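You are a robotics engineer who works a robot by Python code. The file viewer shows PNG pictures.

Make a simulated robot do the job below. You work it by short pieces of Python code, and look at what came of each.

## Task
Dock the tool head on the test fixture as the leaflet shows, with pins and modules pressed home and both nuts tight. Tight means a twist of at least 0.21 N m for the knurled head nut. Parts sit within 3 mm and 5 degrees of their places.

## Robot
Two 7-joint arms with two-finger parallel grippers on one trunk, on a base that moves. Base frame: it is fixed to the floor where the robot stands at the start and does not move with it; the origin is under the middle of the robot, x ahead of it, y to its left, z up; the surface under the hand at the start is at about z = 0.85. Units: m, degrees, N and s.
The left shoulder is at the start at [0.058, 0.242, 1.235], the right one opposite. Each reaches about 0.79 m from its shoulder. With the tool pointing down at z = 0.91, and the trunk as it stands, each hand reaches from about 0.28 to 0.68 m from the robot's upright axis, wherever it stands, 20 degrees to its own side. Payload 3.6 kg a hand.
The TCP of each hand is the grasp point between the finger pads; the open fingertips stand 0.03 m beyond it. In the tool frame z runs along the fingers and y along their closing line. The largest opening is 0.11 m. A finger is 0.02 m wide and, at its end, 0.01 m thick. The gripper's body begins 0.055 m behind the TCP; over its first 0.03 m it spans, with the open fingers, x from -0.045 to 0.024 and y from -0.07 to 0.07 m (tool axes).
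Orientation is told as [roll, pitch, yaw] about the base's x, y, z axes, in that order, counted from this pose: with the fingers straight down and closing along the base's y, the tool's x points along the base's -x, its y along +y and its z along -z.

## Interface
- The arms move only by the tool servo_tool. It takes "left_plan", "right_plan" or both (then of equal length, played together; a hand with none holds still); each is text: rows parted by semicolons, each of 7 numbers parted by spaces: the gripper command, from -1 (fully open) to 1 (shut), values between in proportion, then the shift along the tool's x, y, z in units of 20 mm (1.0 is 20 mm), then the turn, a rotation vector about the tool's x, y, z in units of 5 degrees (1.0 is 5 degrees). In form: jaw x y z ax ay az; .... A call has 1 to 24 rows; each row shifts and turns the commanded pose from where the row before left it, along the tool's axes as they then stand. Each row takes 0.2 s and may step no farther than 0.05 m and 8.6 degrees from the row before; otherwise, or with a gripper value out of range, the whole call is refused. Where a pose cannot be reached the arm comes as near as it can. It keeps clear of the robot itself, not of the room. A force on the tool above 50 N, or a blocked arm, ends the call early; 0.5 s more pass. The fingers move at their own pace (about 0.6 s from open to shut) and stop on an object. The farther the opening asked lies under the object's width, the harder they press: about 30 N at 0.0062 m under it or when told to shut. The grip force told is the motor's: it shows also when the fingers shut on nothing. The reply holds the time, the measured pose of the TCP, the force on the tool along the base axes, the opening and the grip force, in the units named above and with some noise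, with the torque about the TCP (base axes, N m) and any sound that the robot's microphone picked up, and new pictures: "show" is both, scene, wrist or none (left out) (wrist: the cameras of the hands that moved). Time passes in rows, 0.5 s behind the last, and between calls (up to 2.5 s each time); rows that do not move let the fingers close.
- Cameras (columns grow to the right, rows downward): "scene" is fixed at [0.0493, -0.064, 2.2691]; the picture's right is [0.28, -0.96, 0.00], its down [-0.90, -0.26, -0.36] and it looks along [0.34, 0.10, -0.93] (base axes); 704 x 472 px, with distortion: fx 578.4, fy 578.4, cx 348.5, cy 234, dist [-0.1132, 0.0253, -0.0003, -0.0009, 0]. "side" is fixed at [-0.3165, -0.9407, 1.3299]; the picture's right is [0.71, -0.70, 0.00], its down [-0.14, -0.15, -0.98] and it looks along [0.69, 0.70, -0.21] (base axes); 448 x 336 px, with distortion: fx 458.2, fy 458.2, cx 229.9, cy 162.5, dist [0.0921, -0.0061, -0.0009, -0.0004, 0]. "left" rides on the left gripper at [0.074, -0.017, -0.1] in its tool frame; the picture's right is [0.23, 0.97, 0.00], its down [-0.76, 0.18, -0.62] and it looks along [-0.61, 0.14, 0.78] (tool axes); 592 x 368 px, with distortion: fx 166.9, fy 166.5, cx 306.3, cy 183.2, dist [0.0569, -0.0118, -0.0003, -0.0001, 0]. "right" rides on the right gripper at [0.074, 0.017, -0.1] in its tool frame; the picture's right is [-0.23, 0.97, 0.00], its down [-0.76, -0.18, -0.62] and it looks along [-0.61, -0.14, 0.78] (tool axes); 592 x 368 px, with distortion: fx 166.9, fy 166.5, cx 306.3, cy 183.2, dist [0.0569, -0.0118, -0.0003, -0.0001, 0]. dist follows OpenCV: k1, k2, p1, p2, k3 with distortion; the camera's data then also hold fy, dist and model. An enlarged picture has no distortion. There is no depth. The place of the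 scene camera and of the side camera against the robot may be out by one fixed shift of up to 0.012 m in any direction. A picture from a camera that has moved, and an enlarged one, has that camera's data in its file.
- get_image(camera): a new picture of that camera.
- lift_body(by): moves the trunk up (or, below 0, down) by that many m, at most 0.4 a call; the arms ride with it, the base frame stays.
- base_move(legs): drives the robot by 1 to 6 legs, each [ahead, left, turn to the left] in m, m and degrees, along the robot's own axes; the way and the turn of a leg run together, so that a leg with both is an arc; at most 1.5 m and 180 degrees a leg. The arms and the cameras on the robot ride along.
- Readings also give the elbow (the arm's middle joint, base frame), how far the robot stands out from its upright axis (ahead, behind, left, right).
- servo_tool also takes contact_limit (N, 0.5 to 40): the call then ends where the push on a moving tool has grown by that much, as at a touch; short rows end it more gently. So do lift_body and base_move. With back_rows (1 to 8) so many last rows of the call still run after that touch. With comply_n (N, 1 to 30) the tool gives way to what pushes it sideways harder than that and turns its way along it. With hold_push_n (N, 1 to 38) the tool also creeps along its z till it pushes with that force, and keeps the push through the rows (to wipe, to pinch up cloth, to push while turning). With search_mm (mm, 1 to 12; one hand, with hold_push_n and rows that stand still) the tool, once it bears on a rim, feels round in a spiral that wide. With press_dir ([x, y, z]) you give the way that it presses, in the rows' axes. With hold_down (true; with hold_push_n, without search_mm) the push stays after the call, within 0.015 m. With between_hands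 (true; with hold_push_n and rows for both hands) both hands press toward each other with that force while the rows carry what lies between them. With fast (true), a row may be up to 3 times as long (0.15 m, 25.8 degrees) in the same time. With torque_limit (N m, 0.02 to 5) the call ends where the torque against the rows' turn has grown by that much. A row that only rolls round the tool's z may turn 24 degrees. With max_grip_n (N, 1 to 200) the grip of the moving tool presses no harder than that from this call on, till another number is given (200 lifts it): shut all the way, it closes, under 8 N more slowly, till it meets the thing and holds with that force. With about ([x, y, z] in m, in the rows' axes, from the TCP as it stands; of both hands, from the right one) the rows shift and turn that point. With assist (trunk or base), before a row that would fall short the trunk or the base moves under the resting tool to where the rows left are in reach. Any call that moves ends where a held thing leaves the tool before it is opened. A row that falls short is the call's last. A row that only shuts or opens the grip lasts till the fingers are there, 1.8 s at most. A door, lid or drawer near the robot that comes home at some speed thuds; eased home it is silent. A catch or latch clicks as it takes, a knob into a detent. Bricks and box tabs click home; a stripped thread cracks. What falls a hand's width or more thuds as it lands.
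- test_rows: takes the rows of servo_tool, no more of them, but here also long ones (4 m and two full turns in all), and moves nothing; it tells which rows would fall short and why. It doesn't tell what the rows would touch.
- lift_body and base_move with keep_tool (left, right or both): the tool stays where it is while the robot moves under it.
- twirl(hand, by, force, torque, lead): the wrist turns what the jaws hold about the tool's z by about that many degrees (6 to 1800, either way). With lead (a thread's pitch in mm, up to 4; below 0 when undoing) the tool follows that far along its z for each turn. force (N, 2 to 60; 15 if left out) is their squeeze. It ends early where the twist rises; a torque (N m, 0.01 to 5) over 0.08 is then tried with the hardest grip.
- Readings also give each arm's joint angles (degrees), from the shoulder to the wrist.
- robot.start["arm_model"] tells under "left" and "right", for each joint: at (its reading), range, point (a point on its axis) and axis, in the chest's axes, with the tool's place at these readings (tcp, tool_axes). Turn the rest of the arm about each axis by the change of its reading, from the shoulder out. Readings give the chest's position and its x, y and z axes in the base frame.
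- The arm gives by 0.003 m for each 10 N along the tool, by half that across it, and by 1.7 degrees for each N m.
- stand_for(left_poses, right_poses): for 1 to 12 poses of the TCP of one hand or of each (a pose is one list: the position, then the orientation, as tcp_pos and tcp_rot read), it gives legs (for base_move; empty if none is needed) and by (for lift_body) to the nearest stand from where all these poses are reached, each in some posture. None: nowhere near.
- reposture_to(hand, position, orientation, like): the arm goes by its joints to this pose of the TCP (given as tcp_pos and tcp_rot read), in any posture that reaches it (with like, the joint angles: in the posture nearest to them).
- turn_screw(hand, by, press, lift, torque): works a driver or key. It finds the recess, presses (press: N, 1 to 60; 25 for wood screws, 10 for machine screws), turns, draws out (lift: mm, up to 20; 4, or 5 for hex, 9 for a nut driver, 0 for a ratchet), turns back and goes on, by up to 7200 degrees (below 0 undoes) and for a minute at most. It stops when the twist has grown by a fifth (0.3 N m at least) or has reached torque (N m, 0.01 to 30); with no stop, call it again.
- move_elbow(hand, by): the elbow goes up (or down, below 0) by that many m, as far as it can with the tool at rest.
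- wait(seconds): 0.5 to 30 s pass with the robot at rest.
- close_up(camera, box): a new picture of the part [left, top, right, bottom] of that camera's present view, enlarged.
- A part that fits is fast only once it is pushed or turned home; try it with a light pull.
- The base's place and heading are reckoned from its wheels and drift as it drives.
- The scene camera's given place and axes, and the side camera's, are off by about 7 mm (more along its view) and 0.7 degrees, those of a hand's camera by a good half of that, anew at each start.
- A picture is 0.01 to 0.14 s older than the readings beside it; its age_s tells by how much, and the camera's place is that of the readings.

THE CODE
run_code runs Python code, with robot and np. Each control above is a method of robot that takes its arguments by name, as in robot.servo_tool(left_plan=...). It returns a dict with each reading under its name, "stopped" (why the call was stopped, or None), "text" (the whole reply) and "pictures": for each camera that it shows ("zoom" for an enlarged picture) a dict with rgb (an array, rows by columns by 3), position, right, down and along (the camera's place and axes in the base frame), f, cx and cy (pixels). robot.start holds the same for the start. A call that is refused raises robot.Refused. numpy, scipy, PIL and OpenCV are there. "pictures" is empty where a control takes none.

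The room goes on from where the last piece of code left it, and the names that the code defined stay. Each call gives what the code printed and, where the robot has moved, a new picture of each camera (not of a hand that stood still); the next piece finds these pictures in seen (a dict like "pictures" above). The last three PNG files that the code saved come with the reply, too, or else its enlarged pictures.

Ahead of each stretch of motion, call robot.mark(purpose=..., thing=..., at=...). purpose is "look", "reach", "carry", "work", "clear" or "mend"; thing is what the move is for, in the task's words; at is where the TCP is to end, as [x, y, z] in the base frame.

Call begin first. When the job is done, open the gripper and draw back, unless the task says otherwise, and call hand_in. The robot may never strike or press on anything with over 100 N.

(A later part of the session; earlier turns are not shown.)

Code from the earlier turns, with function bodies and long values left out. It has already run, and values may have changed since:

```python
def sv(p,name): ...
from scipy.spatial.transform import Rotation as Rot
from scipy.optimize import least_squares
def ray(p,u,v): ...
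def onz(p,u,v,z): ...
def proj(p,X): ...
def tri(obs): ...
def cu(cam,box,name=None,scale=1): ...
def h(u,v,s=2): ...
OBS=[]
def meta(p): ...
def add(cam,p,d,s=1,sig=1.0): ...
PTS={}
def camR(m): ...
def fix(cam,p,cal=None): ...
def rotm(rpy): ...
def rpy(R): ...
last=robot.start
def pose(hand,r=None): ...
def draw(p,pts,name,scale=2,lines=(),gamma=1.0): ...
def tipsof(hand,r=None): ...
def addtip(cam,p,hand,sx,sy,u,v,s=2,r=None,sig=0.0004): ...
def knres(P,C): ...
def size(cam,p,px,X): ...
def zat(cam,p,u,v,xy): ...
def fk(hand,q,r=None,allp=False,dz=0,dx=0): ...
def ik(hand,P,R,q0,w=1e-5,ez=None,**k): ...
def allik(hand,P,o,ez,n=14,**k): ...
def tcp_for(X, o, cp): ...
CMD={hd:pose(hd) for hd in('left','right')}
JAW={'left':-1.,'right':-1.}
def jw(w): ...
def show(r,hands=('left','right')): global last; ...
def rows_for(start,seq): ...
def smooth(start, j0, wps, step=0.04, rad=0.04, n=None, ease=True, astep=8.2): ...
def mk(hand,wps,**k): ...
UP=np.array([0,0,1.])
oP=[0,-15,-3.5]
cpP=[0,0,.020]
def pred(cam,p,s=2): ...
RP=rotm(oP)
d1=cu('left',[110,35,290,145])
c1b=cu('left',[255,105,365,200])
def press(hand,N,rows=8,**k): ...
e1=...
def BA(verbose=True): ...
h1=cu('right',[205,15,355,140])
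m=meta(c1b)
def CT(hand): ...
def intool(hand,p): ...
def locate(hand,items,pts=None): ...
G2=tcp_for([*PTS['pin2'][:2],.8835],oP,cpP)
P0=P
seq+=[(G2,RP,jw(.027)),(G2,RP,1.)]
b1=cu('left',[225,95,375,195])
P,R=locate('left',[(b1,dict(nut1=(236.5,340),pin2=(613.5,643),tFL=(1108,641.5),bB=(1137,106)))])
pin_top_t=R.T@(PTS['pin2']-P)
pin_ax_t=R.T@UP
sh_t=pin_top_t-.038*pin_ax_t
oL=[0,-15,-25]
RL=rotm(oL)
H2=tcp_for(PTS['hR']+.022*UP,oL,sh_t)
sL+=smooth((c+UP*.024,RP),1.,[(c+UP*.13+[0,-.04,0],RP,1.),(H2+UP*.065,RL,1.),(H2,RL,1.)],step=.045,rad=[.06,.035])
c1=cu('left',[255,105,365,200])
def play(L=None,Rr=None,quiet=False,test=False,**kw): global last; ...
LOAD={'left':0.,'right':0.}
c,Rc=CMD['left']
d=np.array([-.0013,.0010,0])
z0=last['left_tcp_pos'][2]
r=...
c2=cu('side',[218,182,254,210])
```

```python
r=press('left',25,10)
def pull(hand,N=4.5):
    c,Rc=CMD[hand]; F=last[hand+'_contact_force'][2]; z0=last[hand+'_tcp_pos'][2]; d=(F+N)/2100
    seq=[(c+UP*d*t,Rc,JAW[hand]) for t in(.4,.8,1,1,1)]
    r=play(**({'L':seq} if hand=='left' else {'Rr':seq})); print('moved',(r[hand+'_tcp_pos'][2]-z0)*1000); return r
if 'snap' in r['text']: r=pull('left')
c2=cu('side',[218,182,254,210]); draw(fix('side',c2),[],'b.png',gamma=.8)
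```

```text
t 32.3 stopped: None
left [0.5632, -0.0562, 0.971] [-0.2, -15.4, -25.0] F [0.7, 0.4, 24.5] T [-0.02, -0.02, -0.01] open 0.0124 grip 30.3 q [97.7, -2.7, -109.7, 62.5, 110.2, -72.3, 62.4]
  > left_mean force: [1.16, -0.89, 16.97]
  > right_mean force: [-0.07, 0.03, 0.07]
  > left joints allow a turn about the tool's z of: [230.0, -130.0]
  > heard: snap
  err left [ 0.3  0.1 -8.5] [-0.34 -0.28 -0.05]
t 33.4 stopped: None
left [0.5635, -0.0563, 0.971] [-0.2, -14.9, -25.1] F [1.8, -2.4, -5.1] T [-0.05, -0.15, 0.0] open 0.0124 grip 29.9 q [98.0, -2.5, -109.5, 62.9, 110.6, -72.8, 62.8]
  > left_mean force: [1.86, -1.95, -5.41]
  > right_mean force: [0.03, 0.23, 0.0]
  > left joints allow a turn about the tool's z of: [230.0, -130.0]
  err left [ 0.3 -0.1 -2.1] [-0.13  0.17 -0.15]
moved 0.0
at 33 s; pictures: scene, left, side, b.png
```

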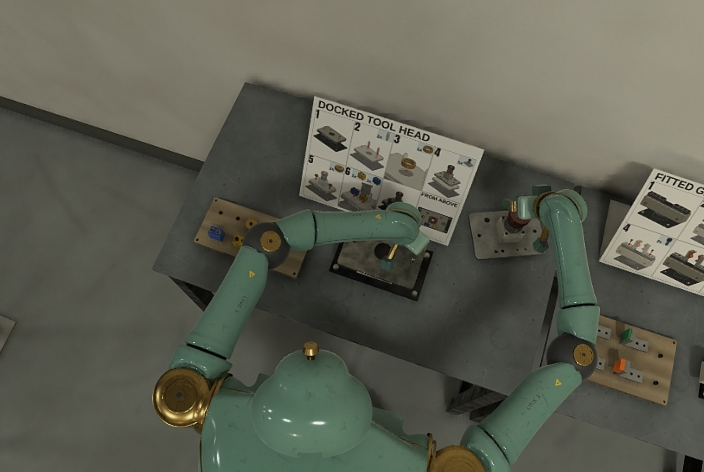

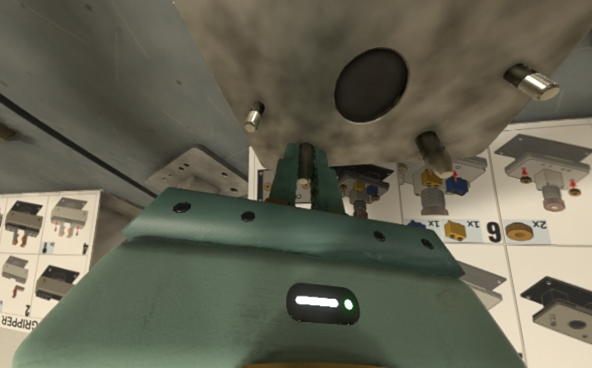

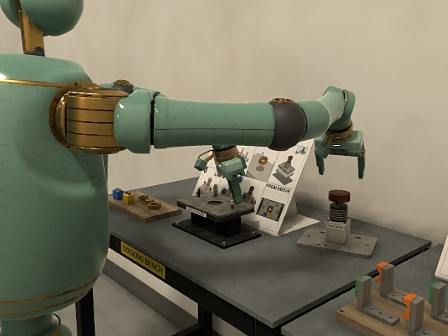

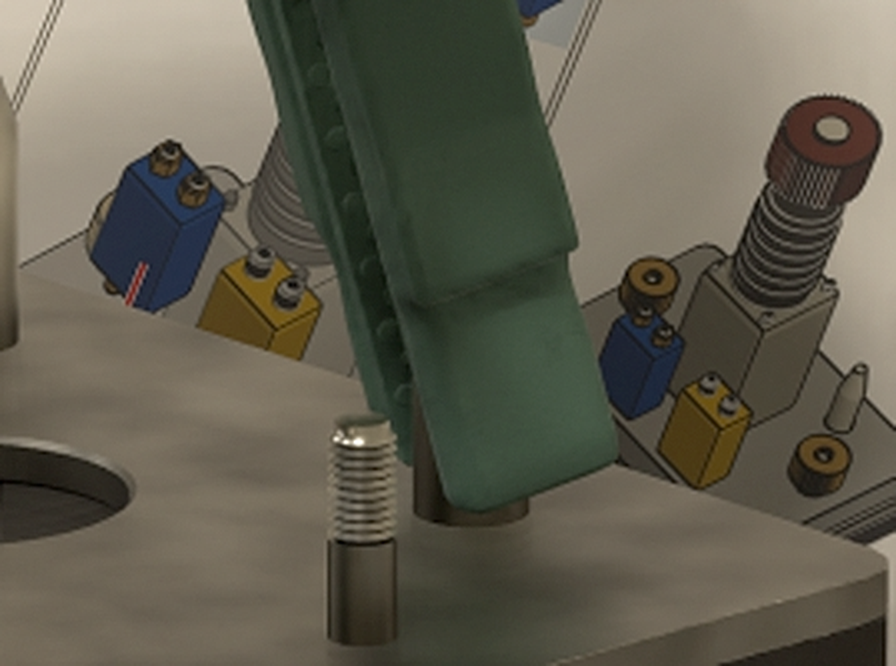

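```python
c=CMD['left'][0]
robot.mark(purpose='clear',thing='second pin',at=list(map(float,c+UP*.05)))
play([(c-UP*.002,RL,jw(.03)),(c-UP*.002,RL,jw(.03))],quiet=True); print(last['left_opening'])
oR=[0,0,28]; RR=rotm(oR)
GR=np.r_[PTS['ring'][:2],PTS['ring'][2]-.006+.03]
robot.mark(purpose='reach',thing='ring',at=list(map(float,GR)))
r=play(mk('left',[(c+UP*.07,RL,jw(.03)),(GR+UP*.125,rotm([0,-2,20]),jw(.058)),(GR+UP*.03,RR,jw(.058))],step=.045,rad=[.03,.05]))
e1=cu('left',[235,70,400,175]); draw(fix('left',e1),[],'a.png',gamma=.8); pred('left',e1)
e2=cu('side',[195,175,245,213]); draw(fix('side',e2),[],'b.png',gamma=.8)
```

```text
0.0294
t 36.9 stopped: None
left [0.5003, 0.2464, 0.9331] [0.1, -0.1, 28.0] F [-0.3, 0.1, -0.2] T [0.0, 0.01, 0.0] open 0.0575 grip 0.1 q [105.5, 39.8, -124.3, 93.4, 116.3, -72.5, 98.1]
  > left joints allow a turn about the tool's z of: [280.0, -80.0]
  err left [ 0.7 -1.6  0. ] [ 0.14 -0.04  0.  ]
606 {'ring': (510.9, 523.0)}
at 37 s; pictures: scene, left, side, a.png, b.png
```

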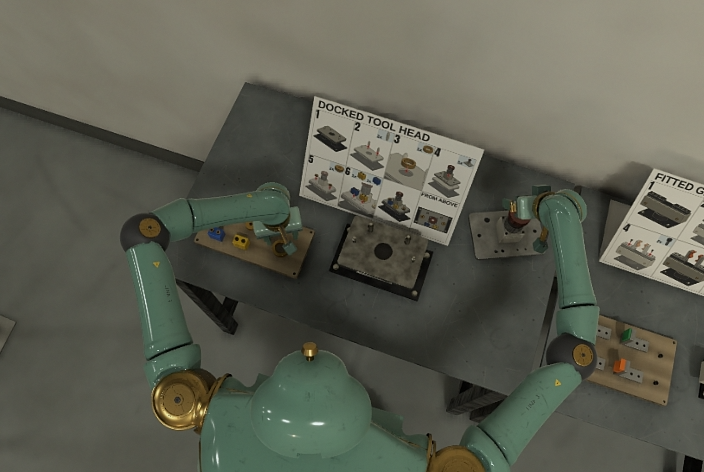

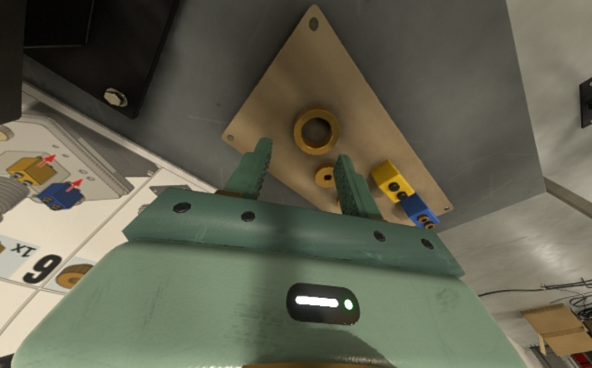

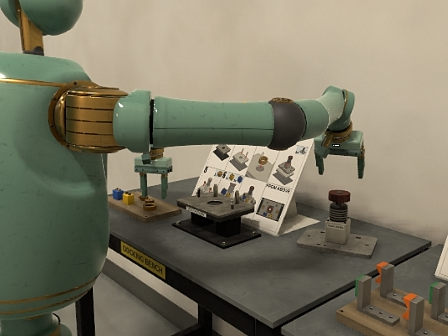

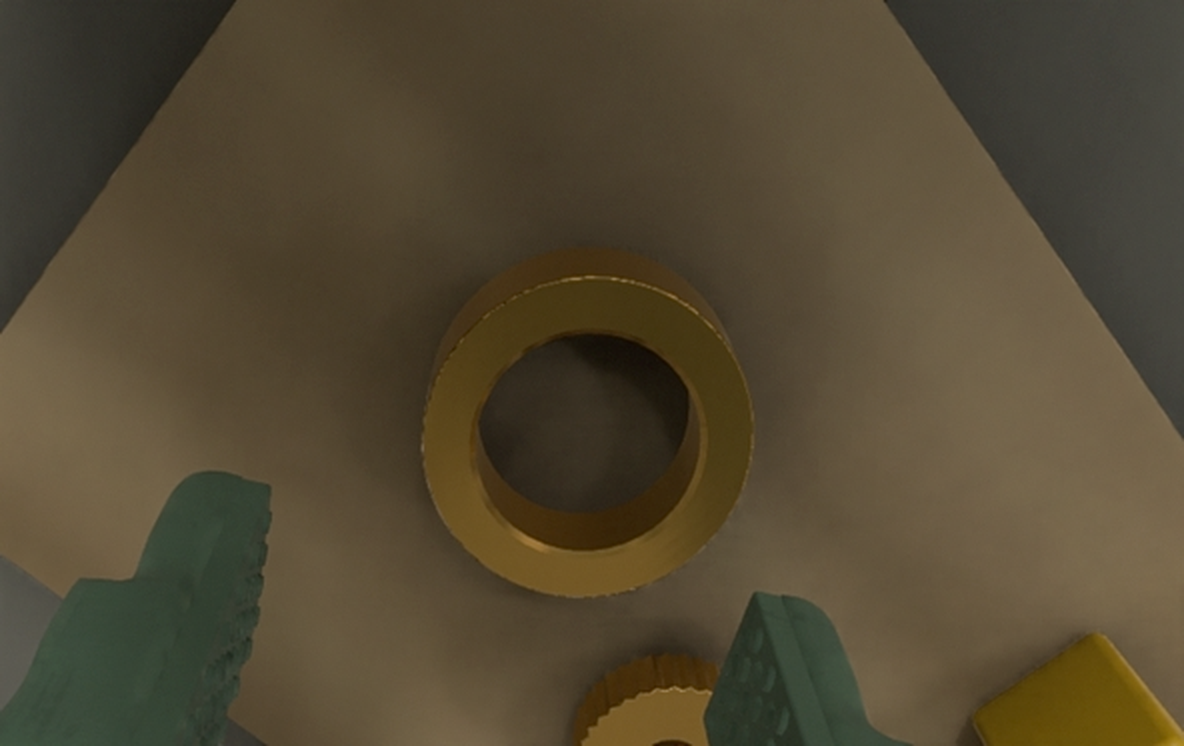

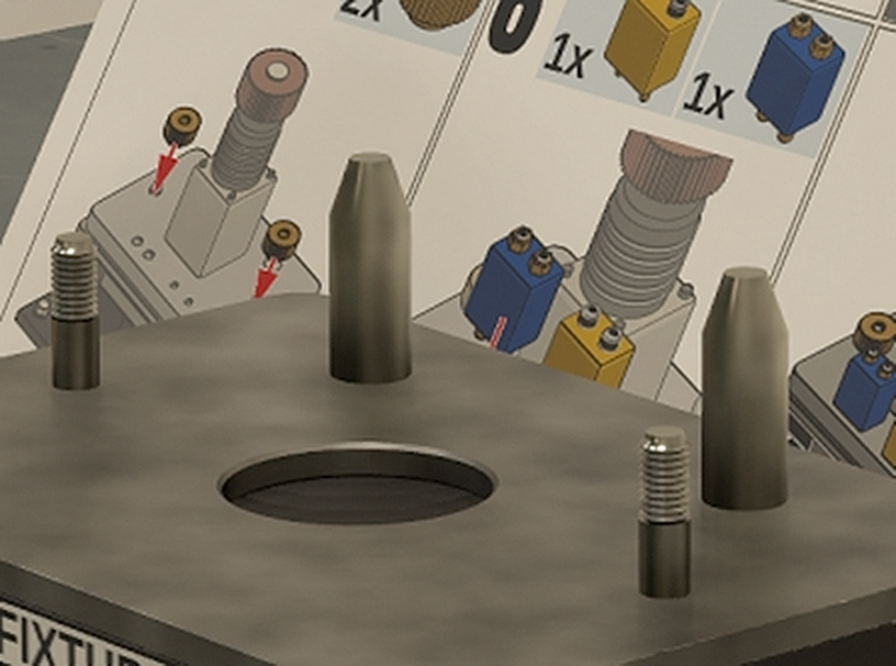

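```python
k1=cu('side',[100,175,180,230]); draw(fix('side',k1),[PTS[n] for n in('ring','nut1','nut2','tNR','tFR')],'a.png',gamma=.8)
k2=cu('left',[200,0,440,200]); draw(fix('left',k2),[PTS[n] for n in('ring','nut1','nut2','tNR','tFR','yA','yB')],'b.png',gamma=.8); pred('left',k2)
k3=cu('scene',[185,190,320,285]); draw(fix('scene',k3),[PTS[n] for n in('ring','nut1','nut2','tNR','tFR')],'c.png',1,gamma=.8)
```

```text
325 {'nut2': (626.4, 658.1), 'ring': (541.0, 529.9), 'tFR': (253.6, 506.1), 'tNR': (571.0, 82.8), 'yA': (912.4, 733.1), 'yB': (881.1, 698.4)}
at 37 s; pictures: a.png, b.png, c.png
```

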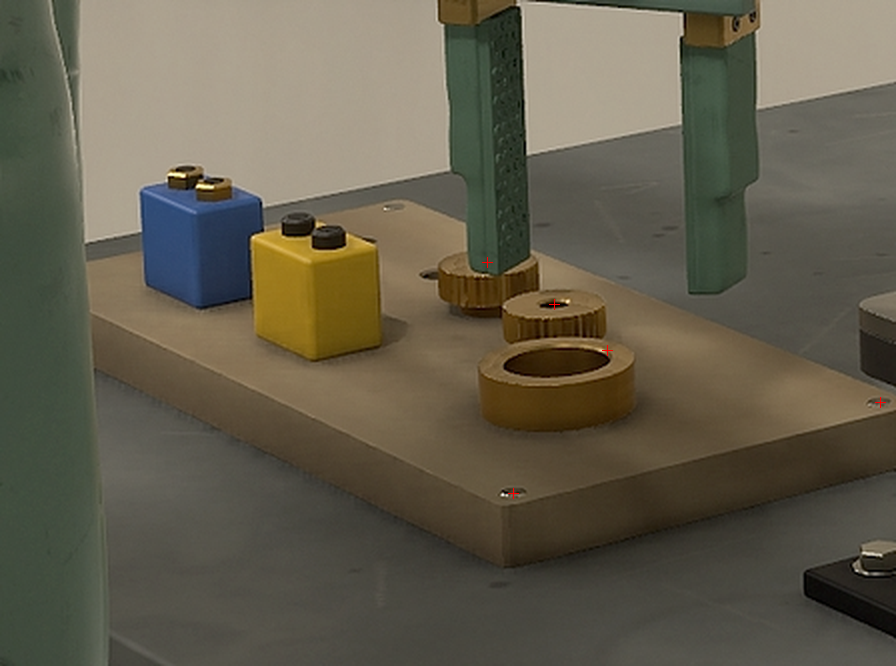

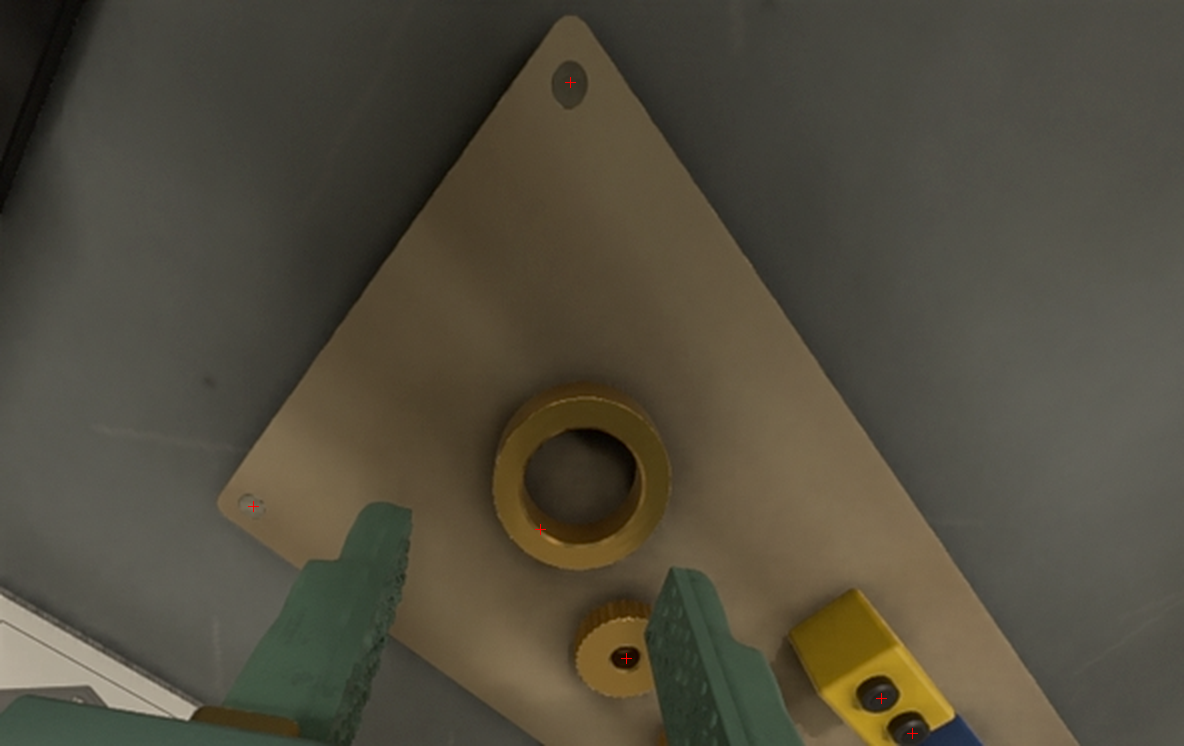

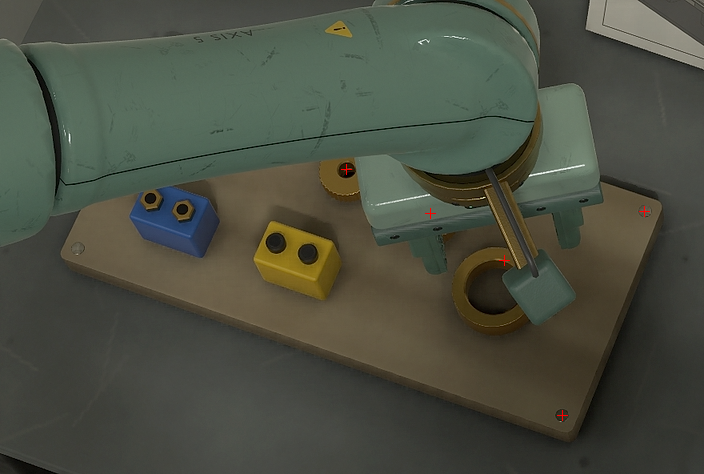

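```python
def camat(hand,p,P,R):
    t,Rc=CT(hand); q=dict(p); q['position']=P+R@t; q['right'],q['down'],q['along']=(R@Rc).T; return q
def circ(q,uvs,z,s=2):
    X=np.array([onz(q,*h(u,v,s),z) for u,v in uvs])
    s_=least_squares(lambda x:np.linalg.norm(X[:,:2]-x[:2],axis=1)-x[2],[*X[:,:2].mean(0),.01])
    print('circle',s_.x,(s_.fun*1000).round(2)); return np.r_[s_.x[:2],z]
def ringpts(c,r,n=48,R=np.eye(3)): return [np.asarray(c)+R@np.array([r*np.cos(a),r*np.sin(a),0]) for a in np.linspace(0,2*np.pi,n)]
dd=dict(nut2=(625.5,658),tFR=(252,506),tNR=(569.5,85))
P,R=locate('left',[(k2,dd)]); add('left',k2,dd,2)
ring=circ(camat('left',e1,P,R),[(595,277),(753,430),(580,597),(423,445),(470,325),(715,325),(700,551),(470,553)],PTS['ring'][2])
CMD['left']=(P,RR)
GR=np.r_[ring[:2],ring[2]-.006+.03]
robot.mark(purpose='reach',thing='ring',at=list(map(float,GR)))
seq=[(np.r_[P[:2]+(GR-P)[:2]*a,P[2]+(GR-P)[2]*t],RR,jw(.058)) for a,t in ((.3,.05),(.75,.2),(1,.45),(1,.75),(1,.93),(1,1))]
r=play(seq)
e1=cu('left',[225,95,390,200]); P,R=pose('left'); draw(camat('left',e1,P,R),[],'a.png',gamma=.8,lines=[ringpts(ring,.022)]); pred('left',e1)
k1=cu('side',[130,180,180,217]); draw(fix('side',k1),[ring],'b.png',gamma=.8)
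```

```text
located [0.4999 0.2472 0.9335] [ 0.12 -0.1  28.08] vs reading [-0.4  0.8  0.4] vs cmd [ 0.3 -0.9  0.5] res [-0.1  0.1  0.7  0.5 -0.3 -0.4]
circle [0.4846 0.2489 0.0221] [-0.21 -0.17  0.05 -0.12  0.23  0.18  0.07 -0.04]
t 38.4 stopped: None
left [0.4867, 0.25, 0.9114] [0.8, -0.3, 27.9] F [0.4, 2.6, 23.2] T [0.58, 0.52, 0.0] open 0.0582 grip 1.5 q [103.1, 40.3, -125.3, 95.1, 112.1, -70.2, 99.7]
  > left joints allow a turn about the tool's z of: [280.0, -80.0]
  err left [2.1 1.1 8.3] [ 0.85  0.11 -0.1 ]
599 {'nut2': (673.2, 721.2), 'ring': (492.8, 492.1)}
at 38 s; pictures: scene, left, side, a.png, b.png
```

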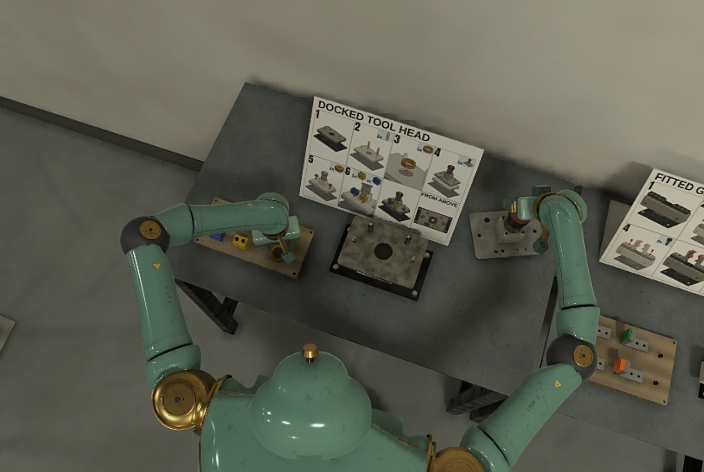

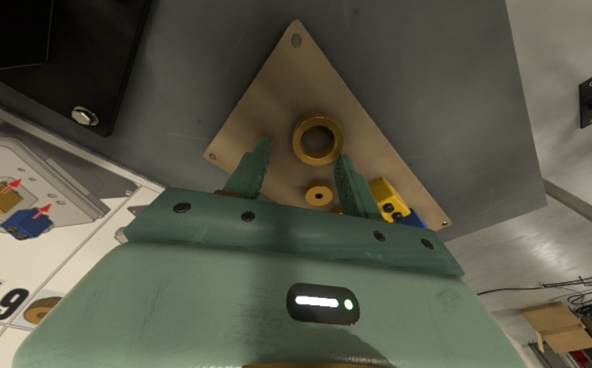

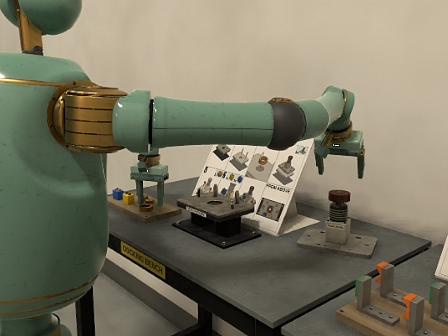

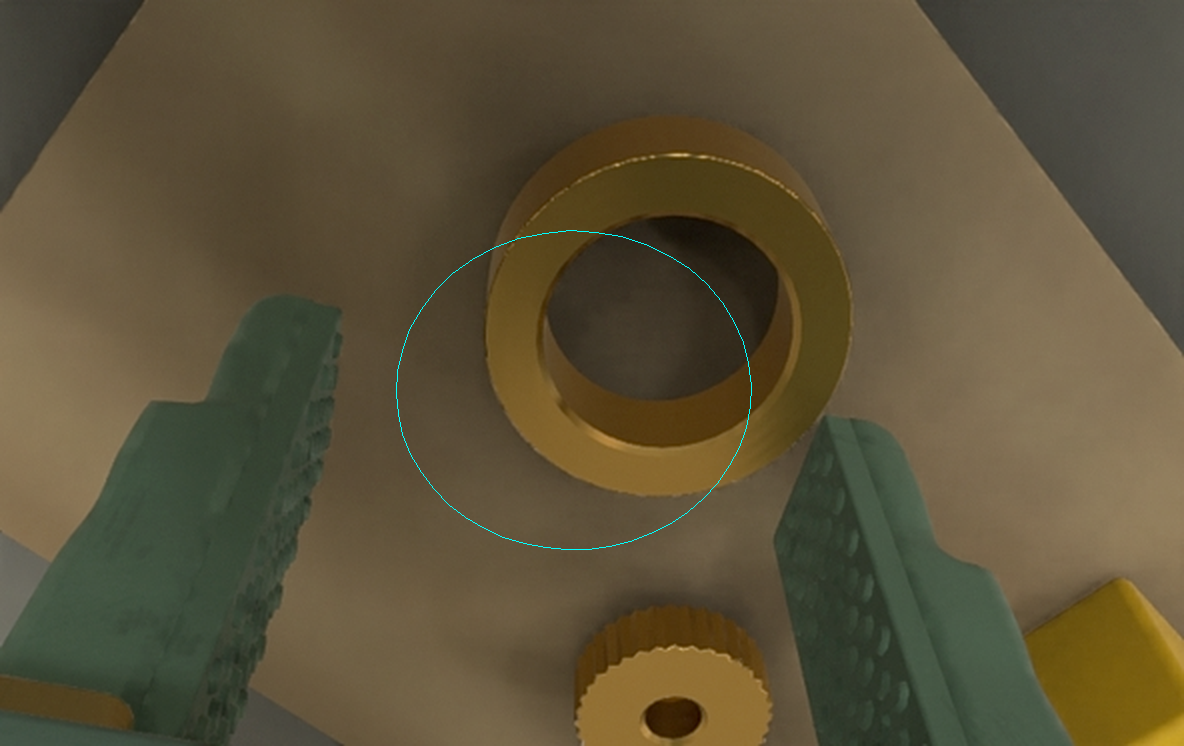

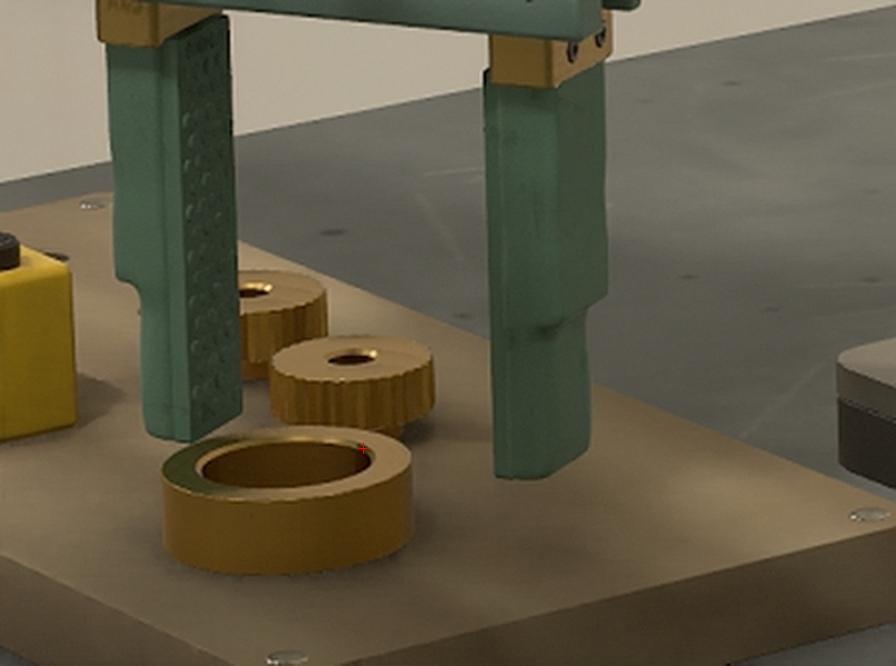

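```python
P,R=locate('left',[(e1,dict(nut2=(672.5,720)))])
ring=circ(camat('left',e1,P,R),[(680,155),(852,320),(665,496),(487,335),(545,203),(805,205),(797,447),(540,450)],PTS['ring'][2])
print(tri([(camat('left',e1,P,R),*h(668,340)),(fix('side',k1),*h(286,462))]))
CMD['left']=(CMD['left'][0]+[.0012,.0008,0],RR)
c=CMD['left'][0]
GR=np.r_[ring[:2],ring[2]-.006+.03]
robot.mark(purpose='mend',thing='ring',at=list(map(float,GR)))
T=GR+UP*.016
seq=[(c+UP*.007,RR,jw(.058)),(c+UP*.014,RR,jw(.058)),(c+UP*.016+(GR-c)*.3,RR,jw(.064)),(c+UP*.016+(GR-c)*.8,RR,jw(.064)),(T,RR,jw(.064))]
r=play(seq)
e1=cu('left',[225,95,390,200]); P,R=pose('left'); draw(camat('left',e1,P,R),[],'a.png',gamma=.8,lines=[ringpts(ring,.022)]); pred('left',e1)
k1=cu('side',[130,180,180,217]); draw(fix('side',k1),[ring],'b.png',gamma=.8)
```

```text
located [0.4857 0.2496 0.9105] [ 0.8  -0.29 27.91] vs reading [-1.  -0.4 -0.9] vs cmd [1.1 0.7 7.4] res [ 0.  -0.1]
circle [0.4695 0.2513 0.0218] [-0.04 -0.22 -0.08 -0.03  0.32 -0.15  0.43 -0.22]
(array([0.4693, 0.2508, 0.8795]), [0.0, 0.0])
t 39.8 stopped: None
left [0.4701, 0.2509, 0.9183] [-0.1, 0.1, 27.7] F [-0.5, 0.1, 0.0] T [-0.02, 0.01, 0.0] open 0.0637 grip 0.0 q [103.2, 44.1, -123.0, 100.6, 110.1, -72.2, 102.9]
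  > left joints allow a turn about the tool's z of: [280.0, -70.0]
  err left [ 0.6 -0.4 -0.8] [-0.14  0.04 -0.3 ]
599 {'ring': (422.0, 537.0)}
at 40 s; pictures: scene, left, side, a.png, b.png
```

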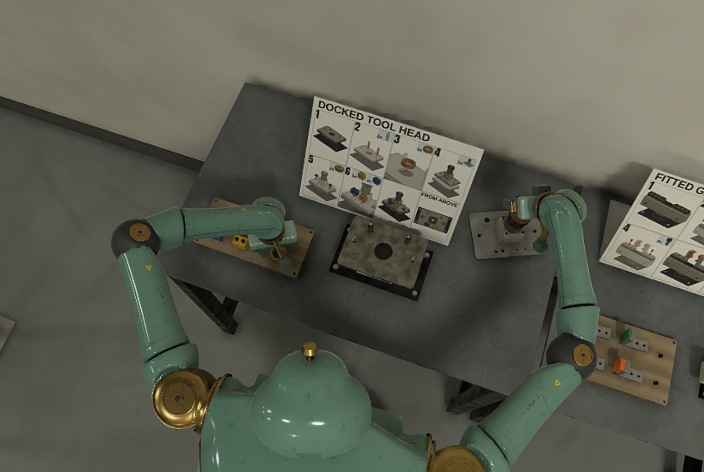

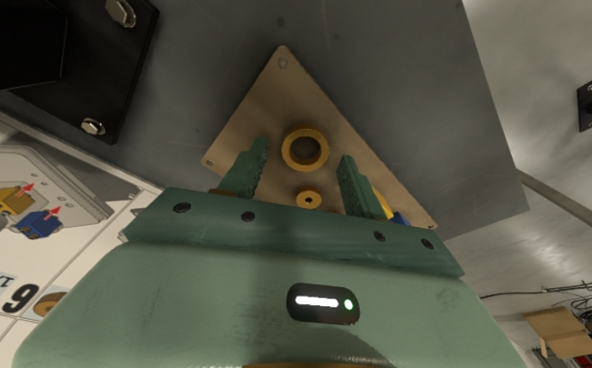

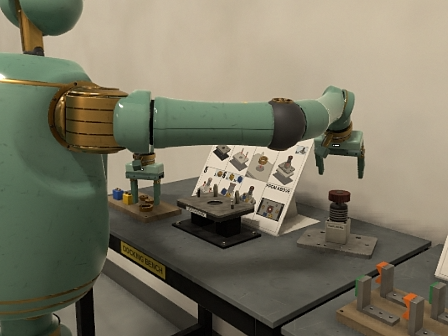

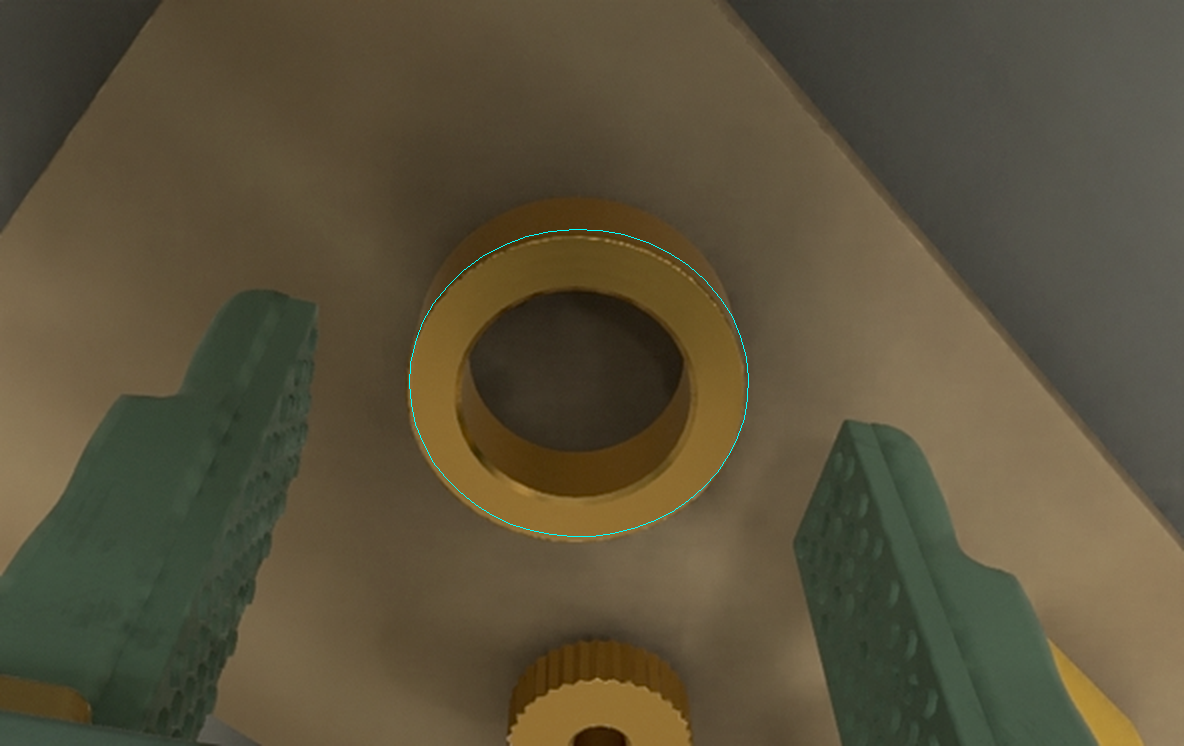

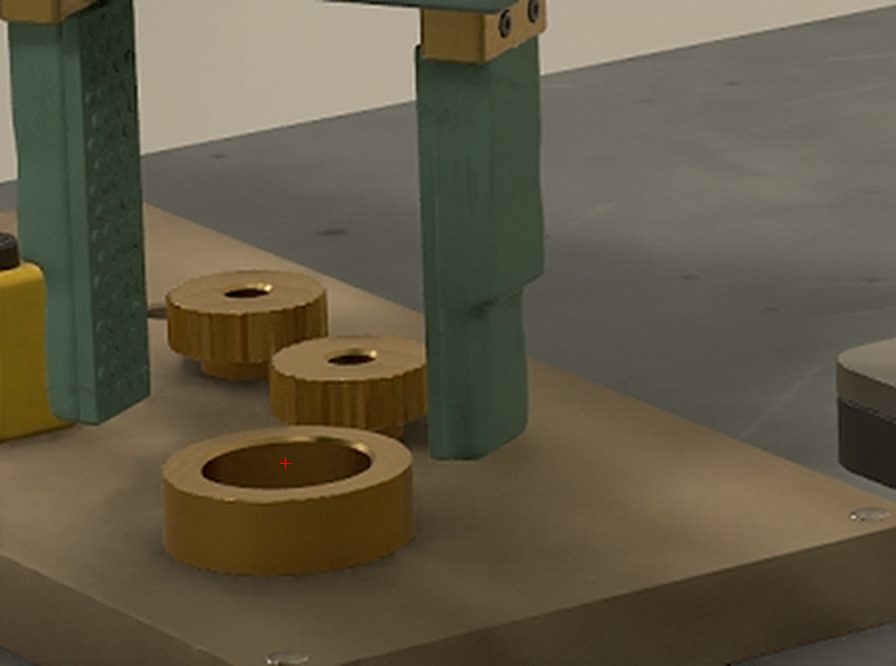

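```python
c=CMD['left'][0]
G=c+[.0006,.0003,-.014]
robot.mark(purpose='reach',thing='ring',at=list(map(float,G)))
seq=[(c+(G-c)*t,RR,jw(.056)) for t in(.35,.8,1,1)]+[(G,RR,1.)]
r=play(seq)
e1=cu('left',[245,110,365,190]); P,R=pose('left'); draw(camat('left',e1,P,R),[],'a.png',gamma=.8,lines=[ringpts(ring,.022)])
k1=cu('side',[130,180,180,217]); draw(fix('side',k1),[ring],'b.png',gamma=.8)
```

```text
t 41.5 stopped: None
left [0.4703, 0.2509, 0.9054] [0.1, 0.2, 27.9] F [-0.7, -0.4, 0.2] T [0.01, -0.06, -0.04] open 0.0433 grip 30.2 q [101.3, 43.4, -123.1, 99.2, 108.8, -70.9, 102.3]
  > left_mean force: [0.19, 0.12, 0.18]
  > right_mean force: [0.06, -0.12, 0.2]
  > left joints allow a turn about the tool's z of: [280.0, -80.0]
  err left [ 0.2 -0.7  0.3] [-0.01  0.22 -0.1 ]
at 42 s; pictures: scene, left, side, a.png, b.png
```

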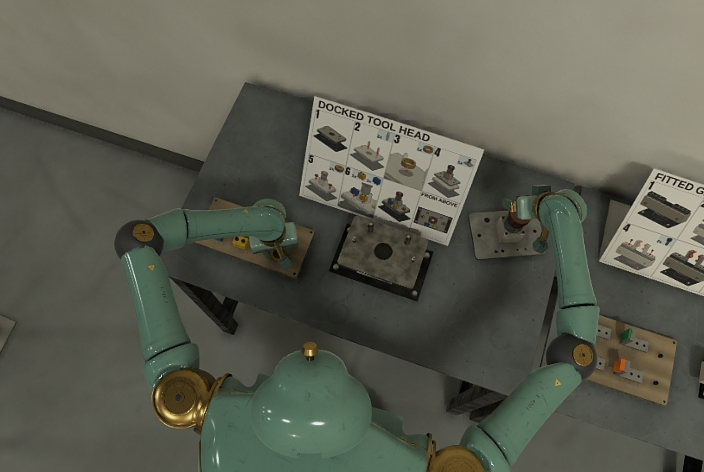

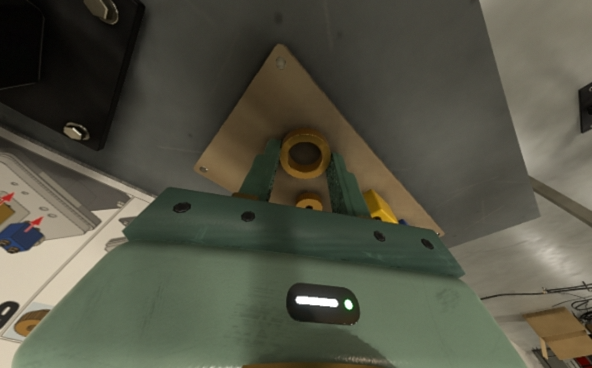

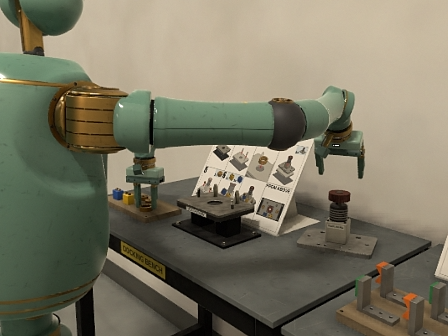

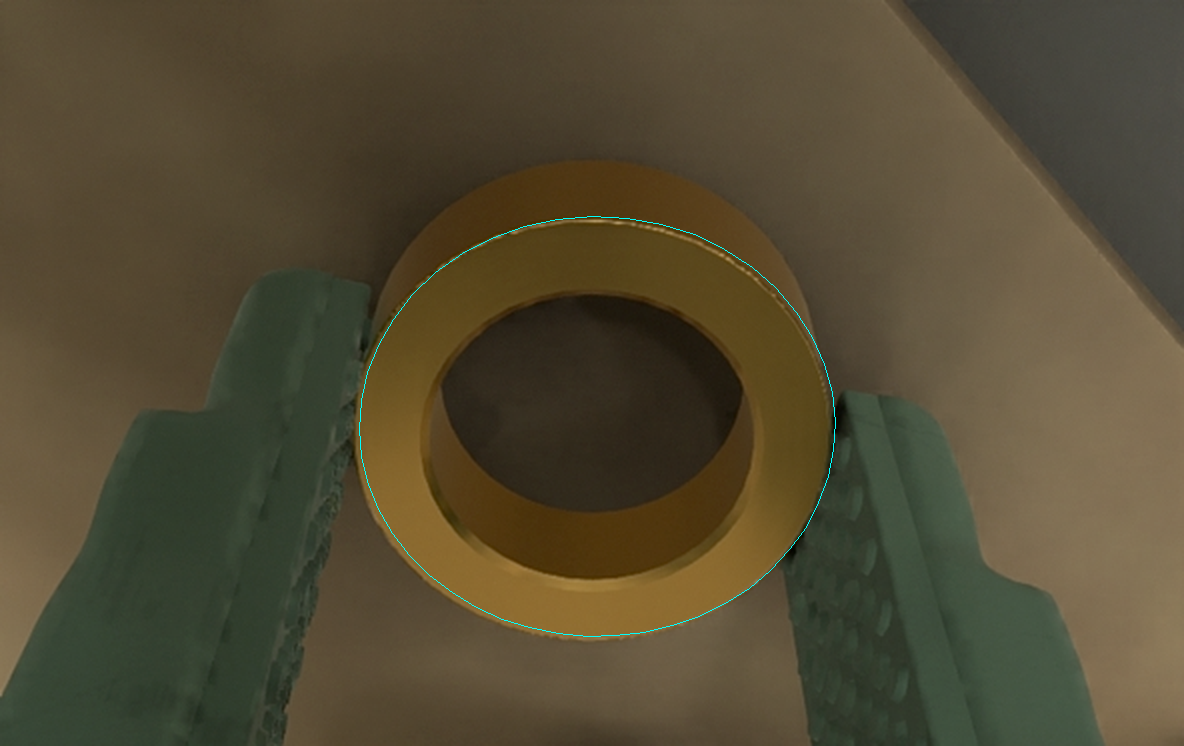

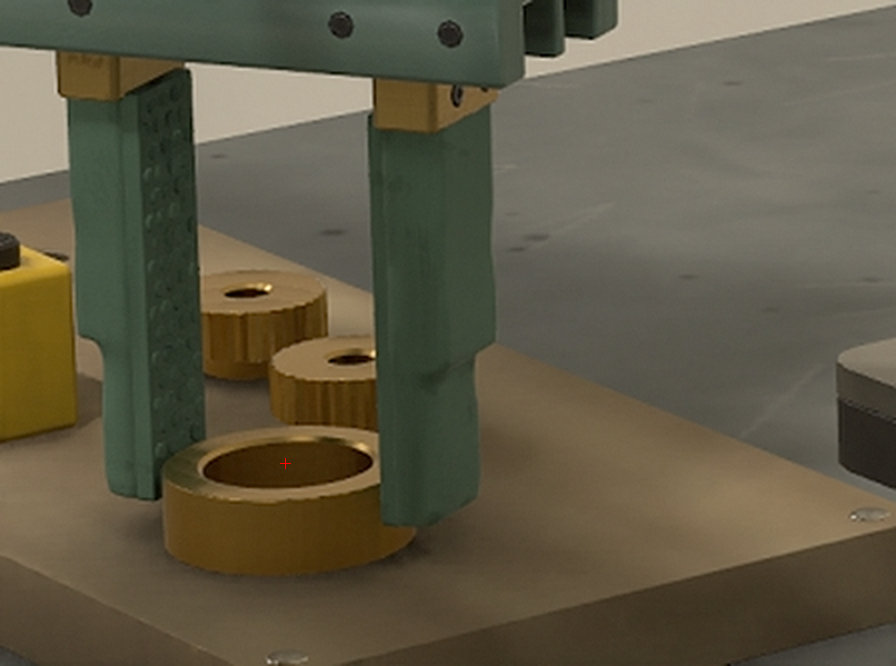

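```python
RF=rotm([0,0,-10]); c=CMD['left'][0]
HR=PTS['cen']+UP*.047+[-.0005,0,0]
robot.mark(purpose='carry',thing='ring',at=list(map(float,HR-UP*.013)))
r=play(mk('left',[(c+UP*.125+[.005,-.02,0],rotm([0,0,20]),1.),(HR+UP*.052,RF,1.),(HR,RF,1.)],step=.04,rad=[.06,.03]))
e1=cu('left',[245,110,365,190]); draw(fix('left',e1),[],'a.png',gamma=.7)
e3=cu('left',[200,100,420,210]); draw(fix('left',e3),[],'c.png',gamma=.7); pred('left',e3)
k1=cu('side',[197,183,233,210]); draw(fix('side',k1),[],'b.png',gamma=.8); pred('side',k1)
```

```text
t 44.3 stopped: None
left [0.5278, -0.0091, 0.98] [-0.2, -0.1, -10.0] F [0.4, 0.1, -1.8] T [0.02, 0.0, -0.01] open 0.0433 grip 30.4 q [99.5, 2.0, -108.5, 66.1, 126.8, -88.6, 78.1]
  > left joints allow a turn about the tool's z of: [260.0, -120.0]
  err left [-0.7 -0.2 -0.7] [-0.21 -0.06 -0.  ]
459 {'cen': (563.1, 341.1), 'hL': (770.9, 549.0), 'hR': (300.5, 506.2), 'stL': (1035.8, 467.7), 'stR': (47.4, 368.8), 'lBR': (30.1, 461.9), 'boFR': (142.8, 356.2)}
5662 {'cen': (443.7, 482.3), 'hL': (461.4, 327.0), 'stL': (44.0, 137.4), 'stR': (878.7, 411.9)}
at 44 s; pictures: scene, left, side, a.png, c.png, b.png
```

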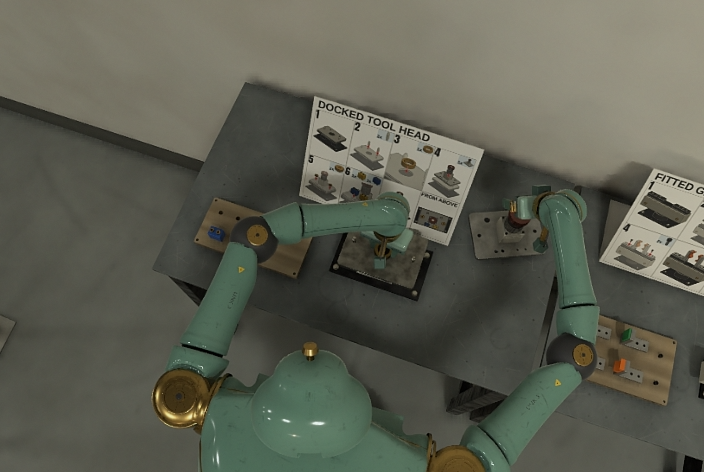

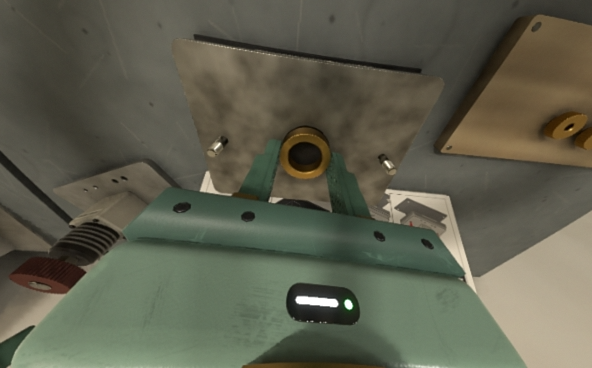

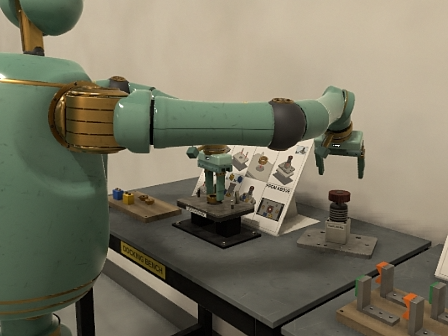

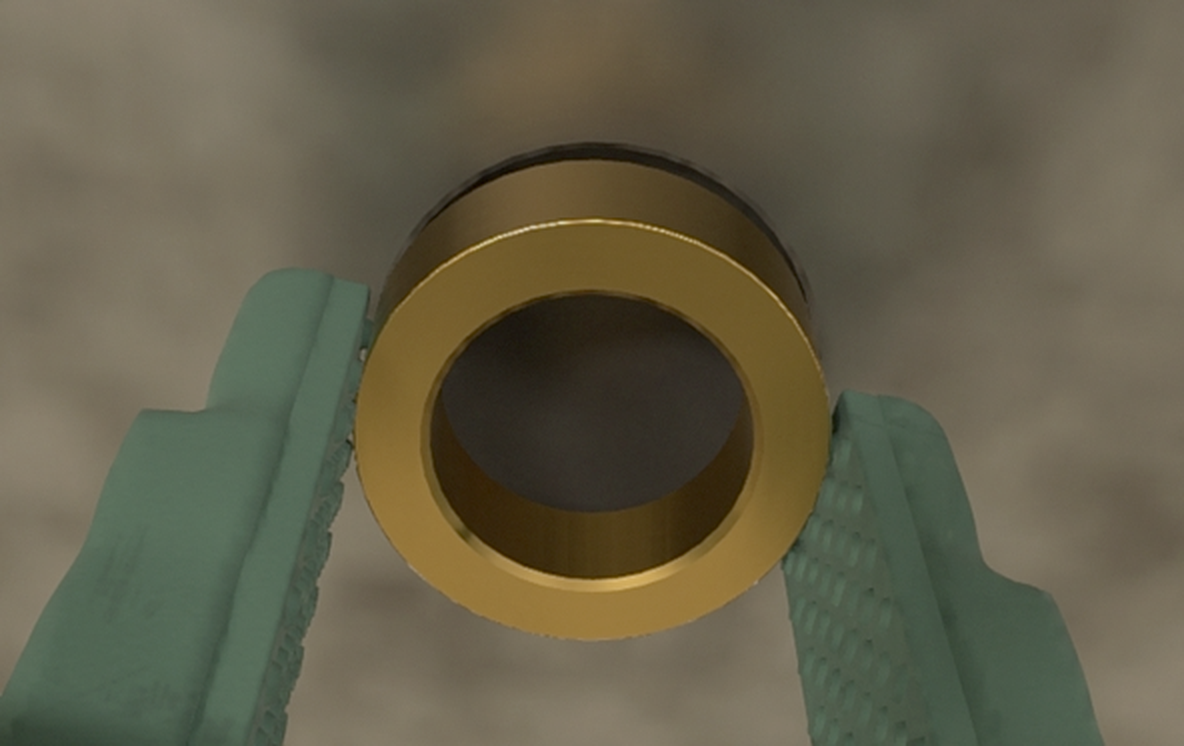

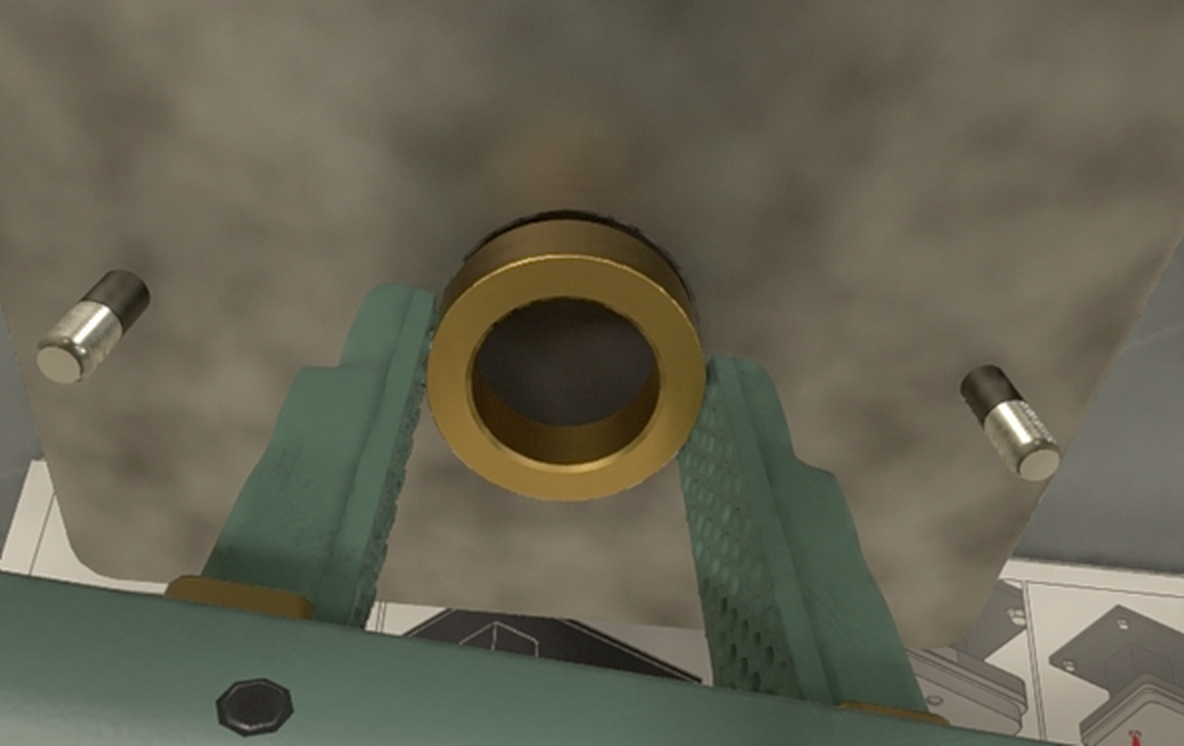

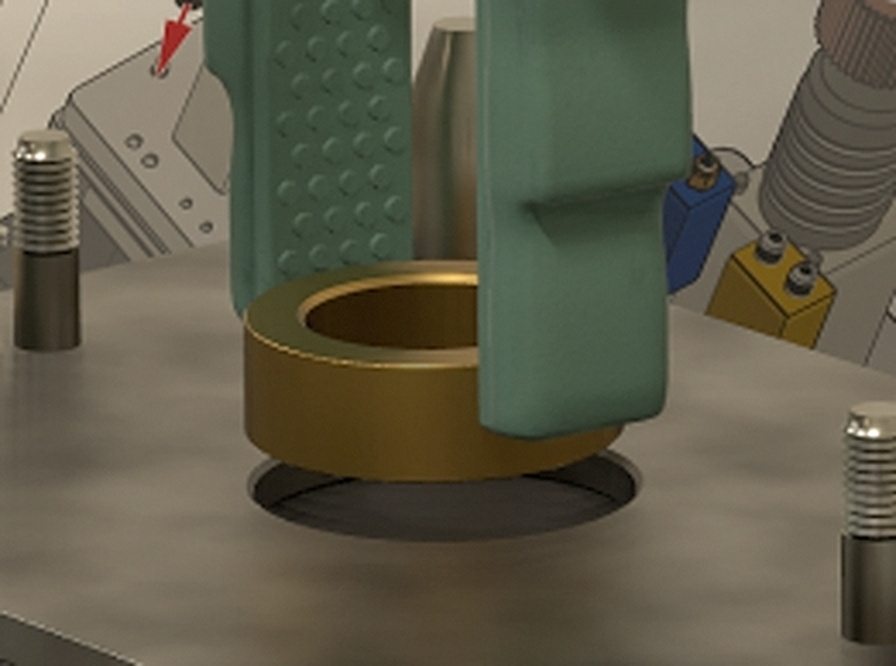

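```python
dd=dict(stR=(59.5,364.5),stL=(1039,464))
P,R=locate('left',[(e3,dd)]); add('left',e3,dd,2)
q=camat('left',e1,P,R)
rt=circ(q,[(595,220),(832,425),(595,640),(356,430),(440,268),(750,269),(765,575),(420,572)],P[2]-.026)
print((PTS['cen']-rt)*1000, (PTS['cen']-rt)[:2]@[.71,-.70]*1000)
```

```text
located [ 0.528  -0.0095  0.9796] [-0.23 -0.1  -9.95] vs reading [ 0.2 -0.4 -0.4] vs cmd [-0.5 -0.7 -1.2] res [ 0.   0.2 -0.  -0.2]
circle [ 0.5279 -0.0092  0.022 ] [-0.06 -0.05  0.12 -0.05  0.02  0.14 -0.1  -0.01]
[  1.1208   0.332  -19.8325] 0.5634120056072796
at 44 s; pictures: none, as the robot has not moved
```

```python
c,Rc=CMD['left']; d=np.array([.0014,.0001,0]); z0=last['left_tcp_pos'][2]
r=play([(c+d-UP*z,Rc,1.) for z in (.002,.004,.006,.008,.011,.014,.017)],contact_limit=6); print(z0-r['left_tcp_pos'][2])
k1=cu('side',[197,183,233,210]); draw(fix('side',k1),[],'b.png',gamma=.8)
```

```text
t 46.1 stopped: stopped in row 7 (left hand): the force on the tool changed by as much as was asked; the commanded pose now lies on the row's line, as far along as the tool got
left [0.5284, -0.01, 0.9722] [-0.1, -0.1, -10.0] F [-0.4, 0.9, -0.1] T [-0.01, 0.01, -0.02] open 0.0433 grip 29.5 q [99.4, 1.3, -110.2, 65.2, 127.1, -86.8, 77.0]
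  > left joints allow a turn about the tool's z of: [260.0, -120.0]
  > stopped in row 7 (left hand): the force on the tool changed by as much as was asked; the commanded pose now lies on the row's line, as far along as the tool got
  err left [-1.5 -1.2  8.5] [-0.12 -0.08 -0.  ]
0.007800000000000029
at 46 s; pictures: scene, left, side, b.png
```

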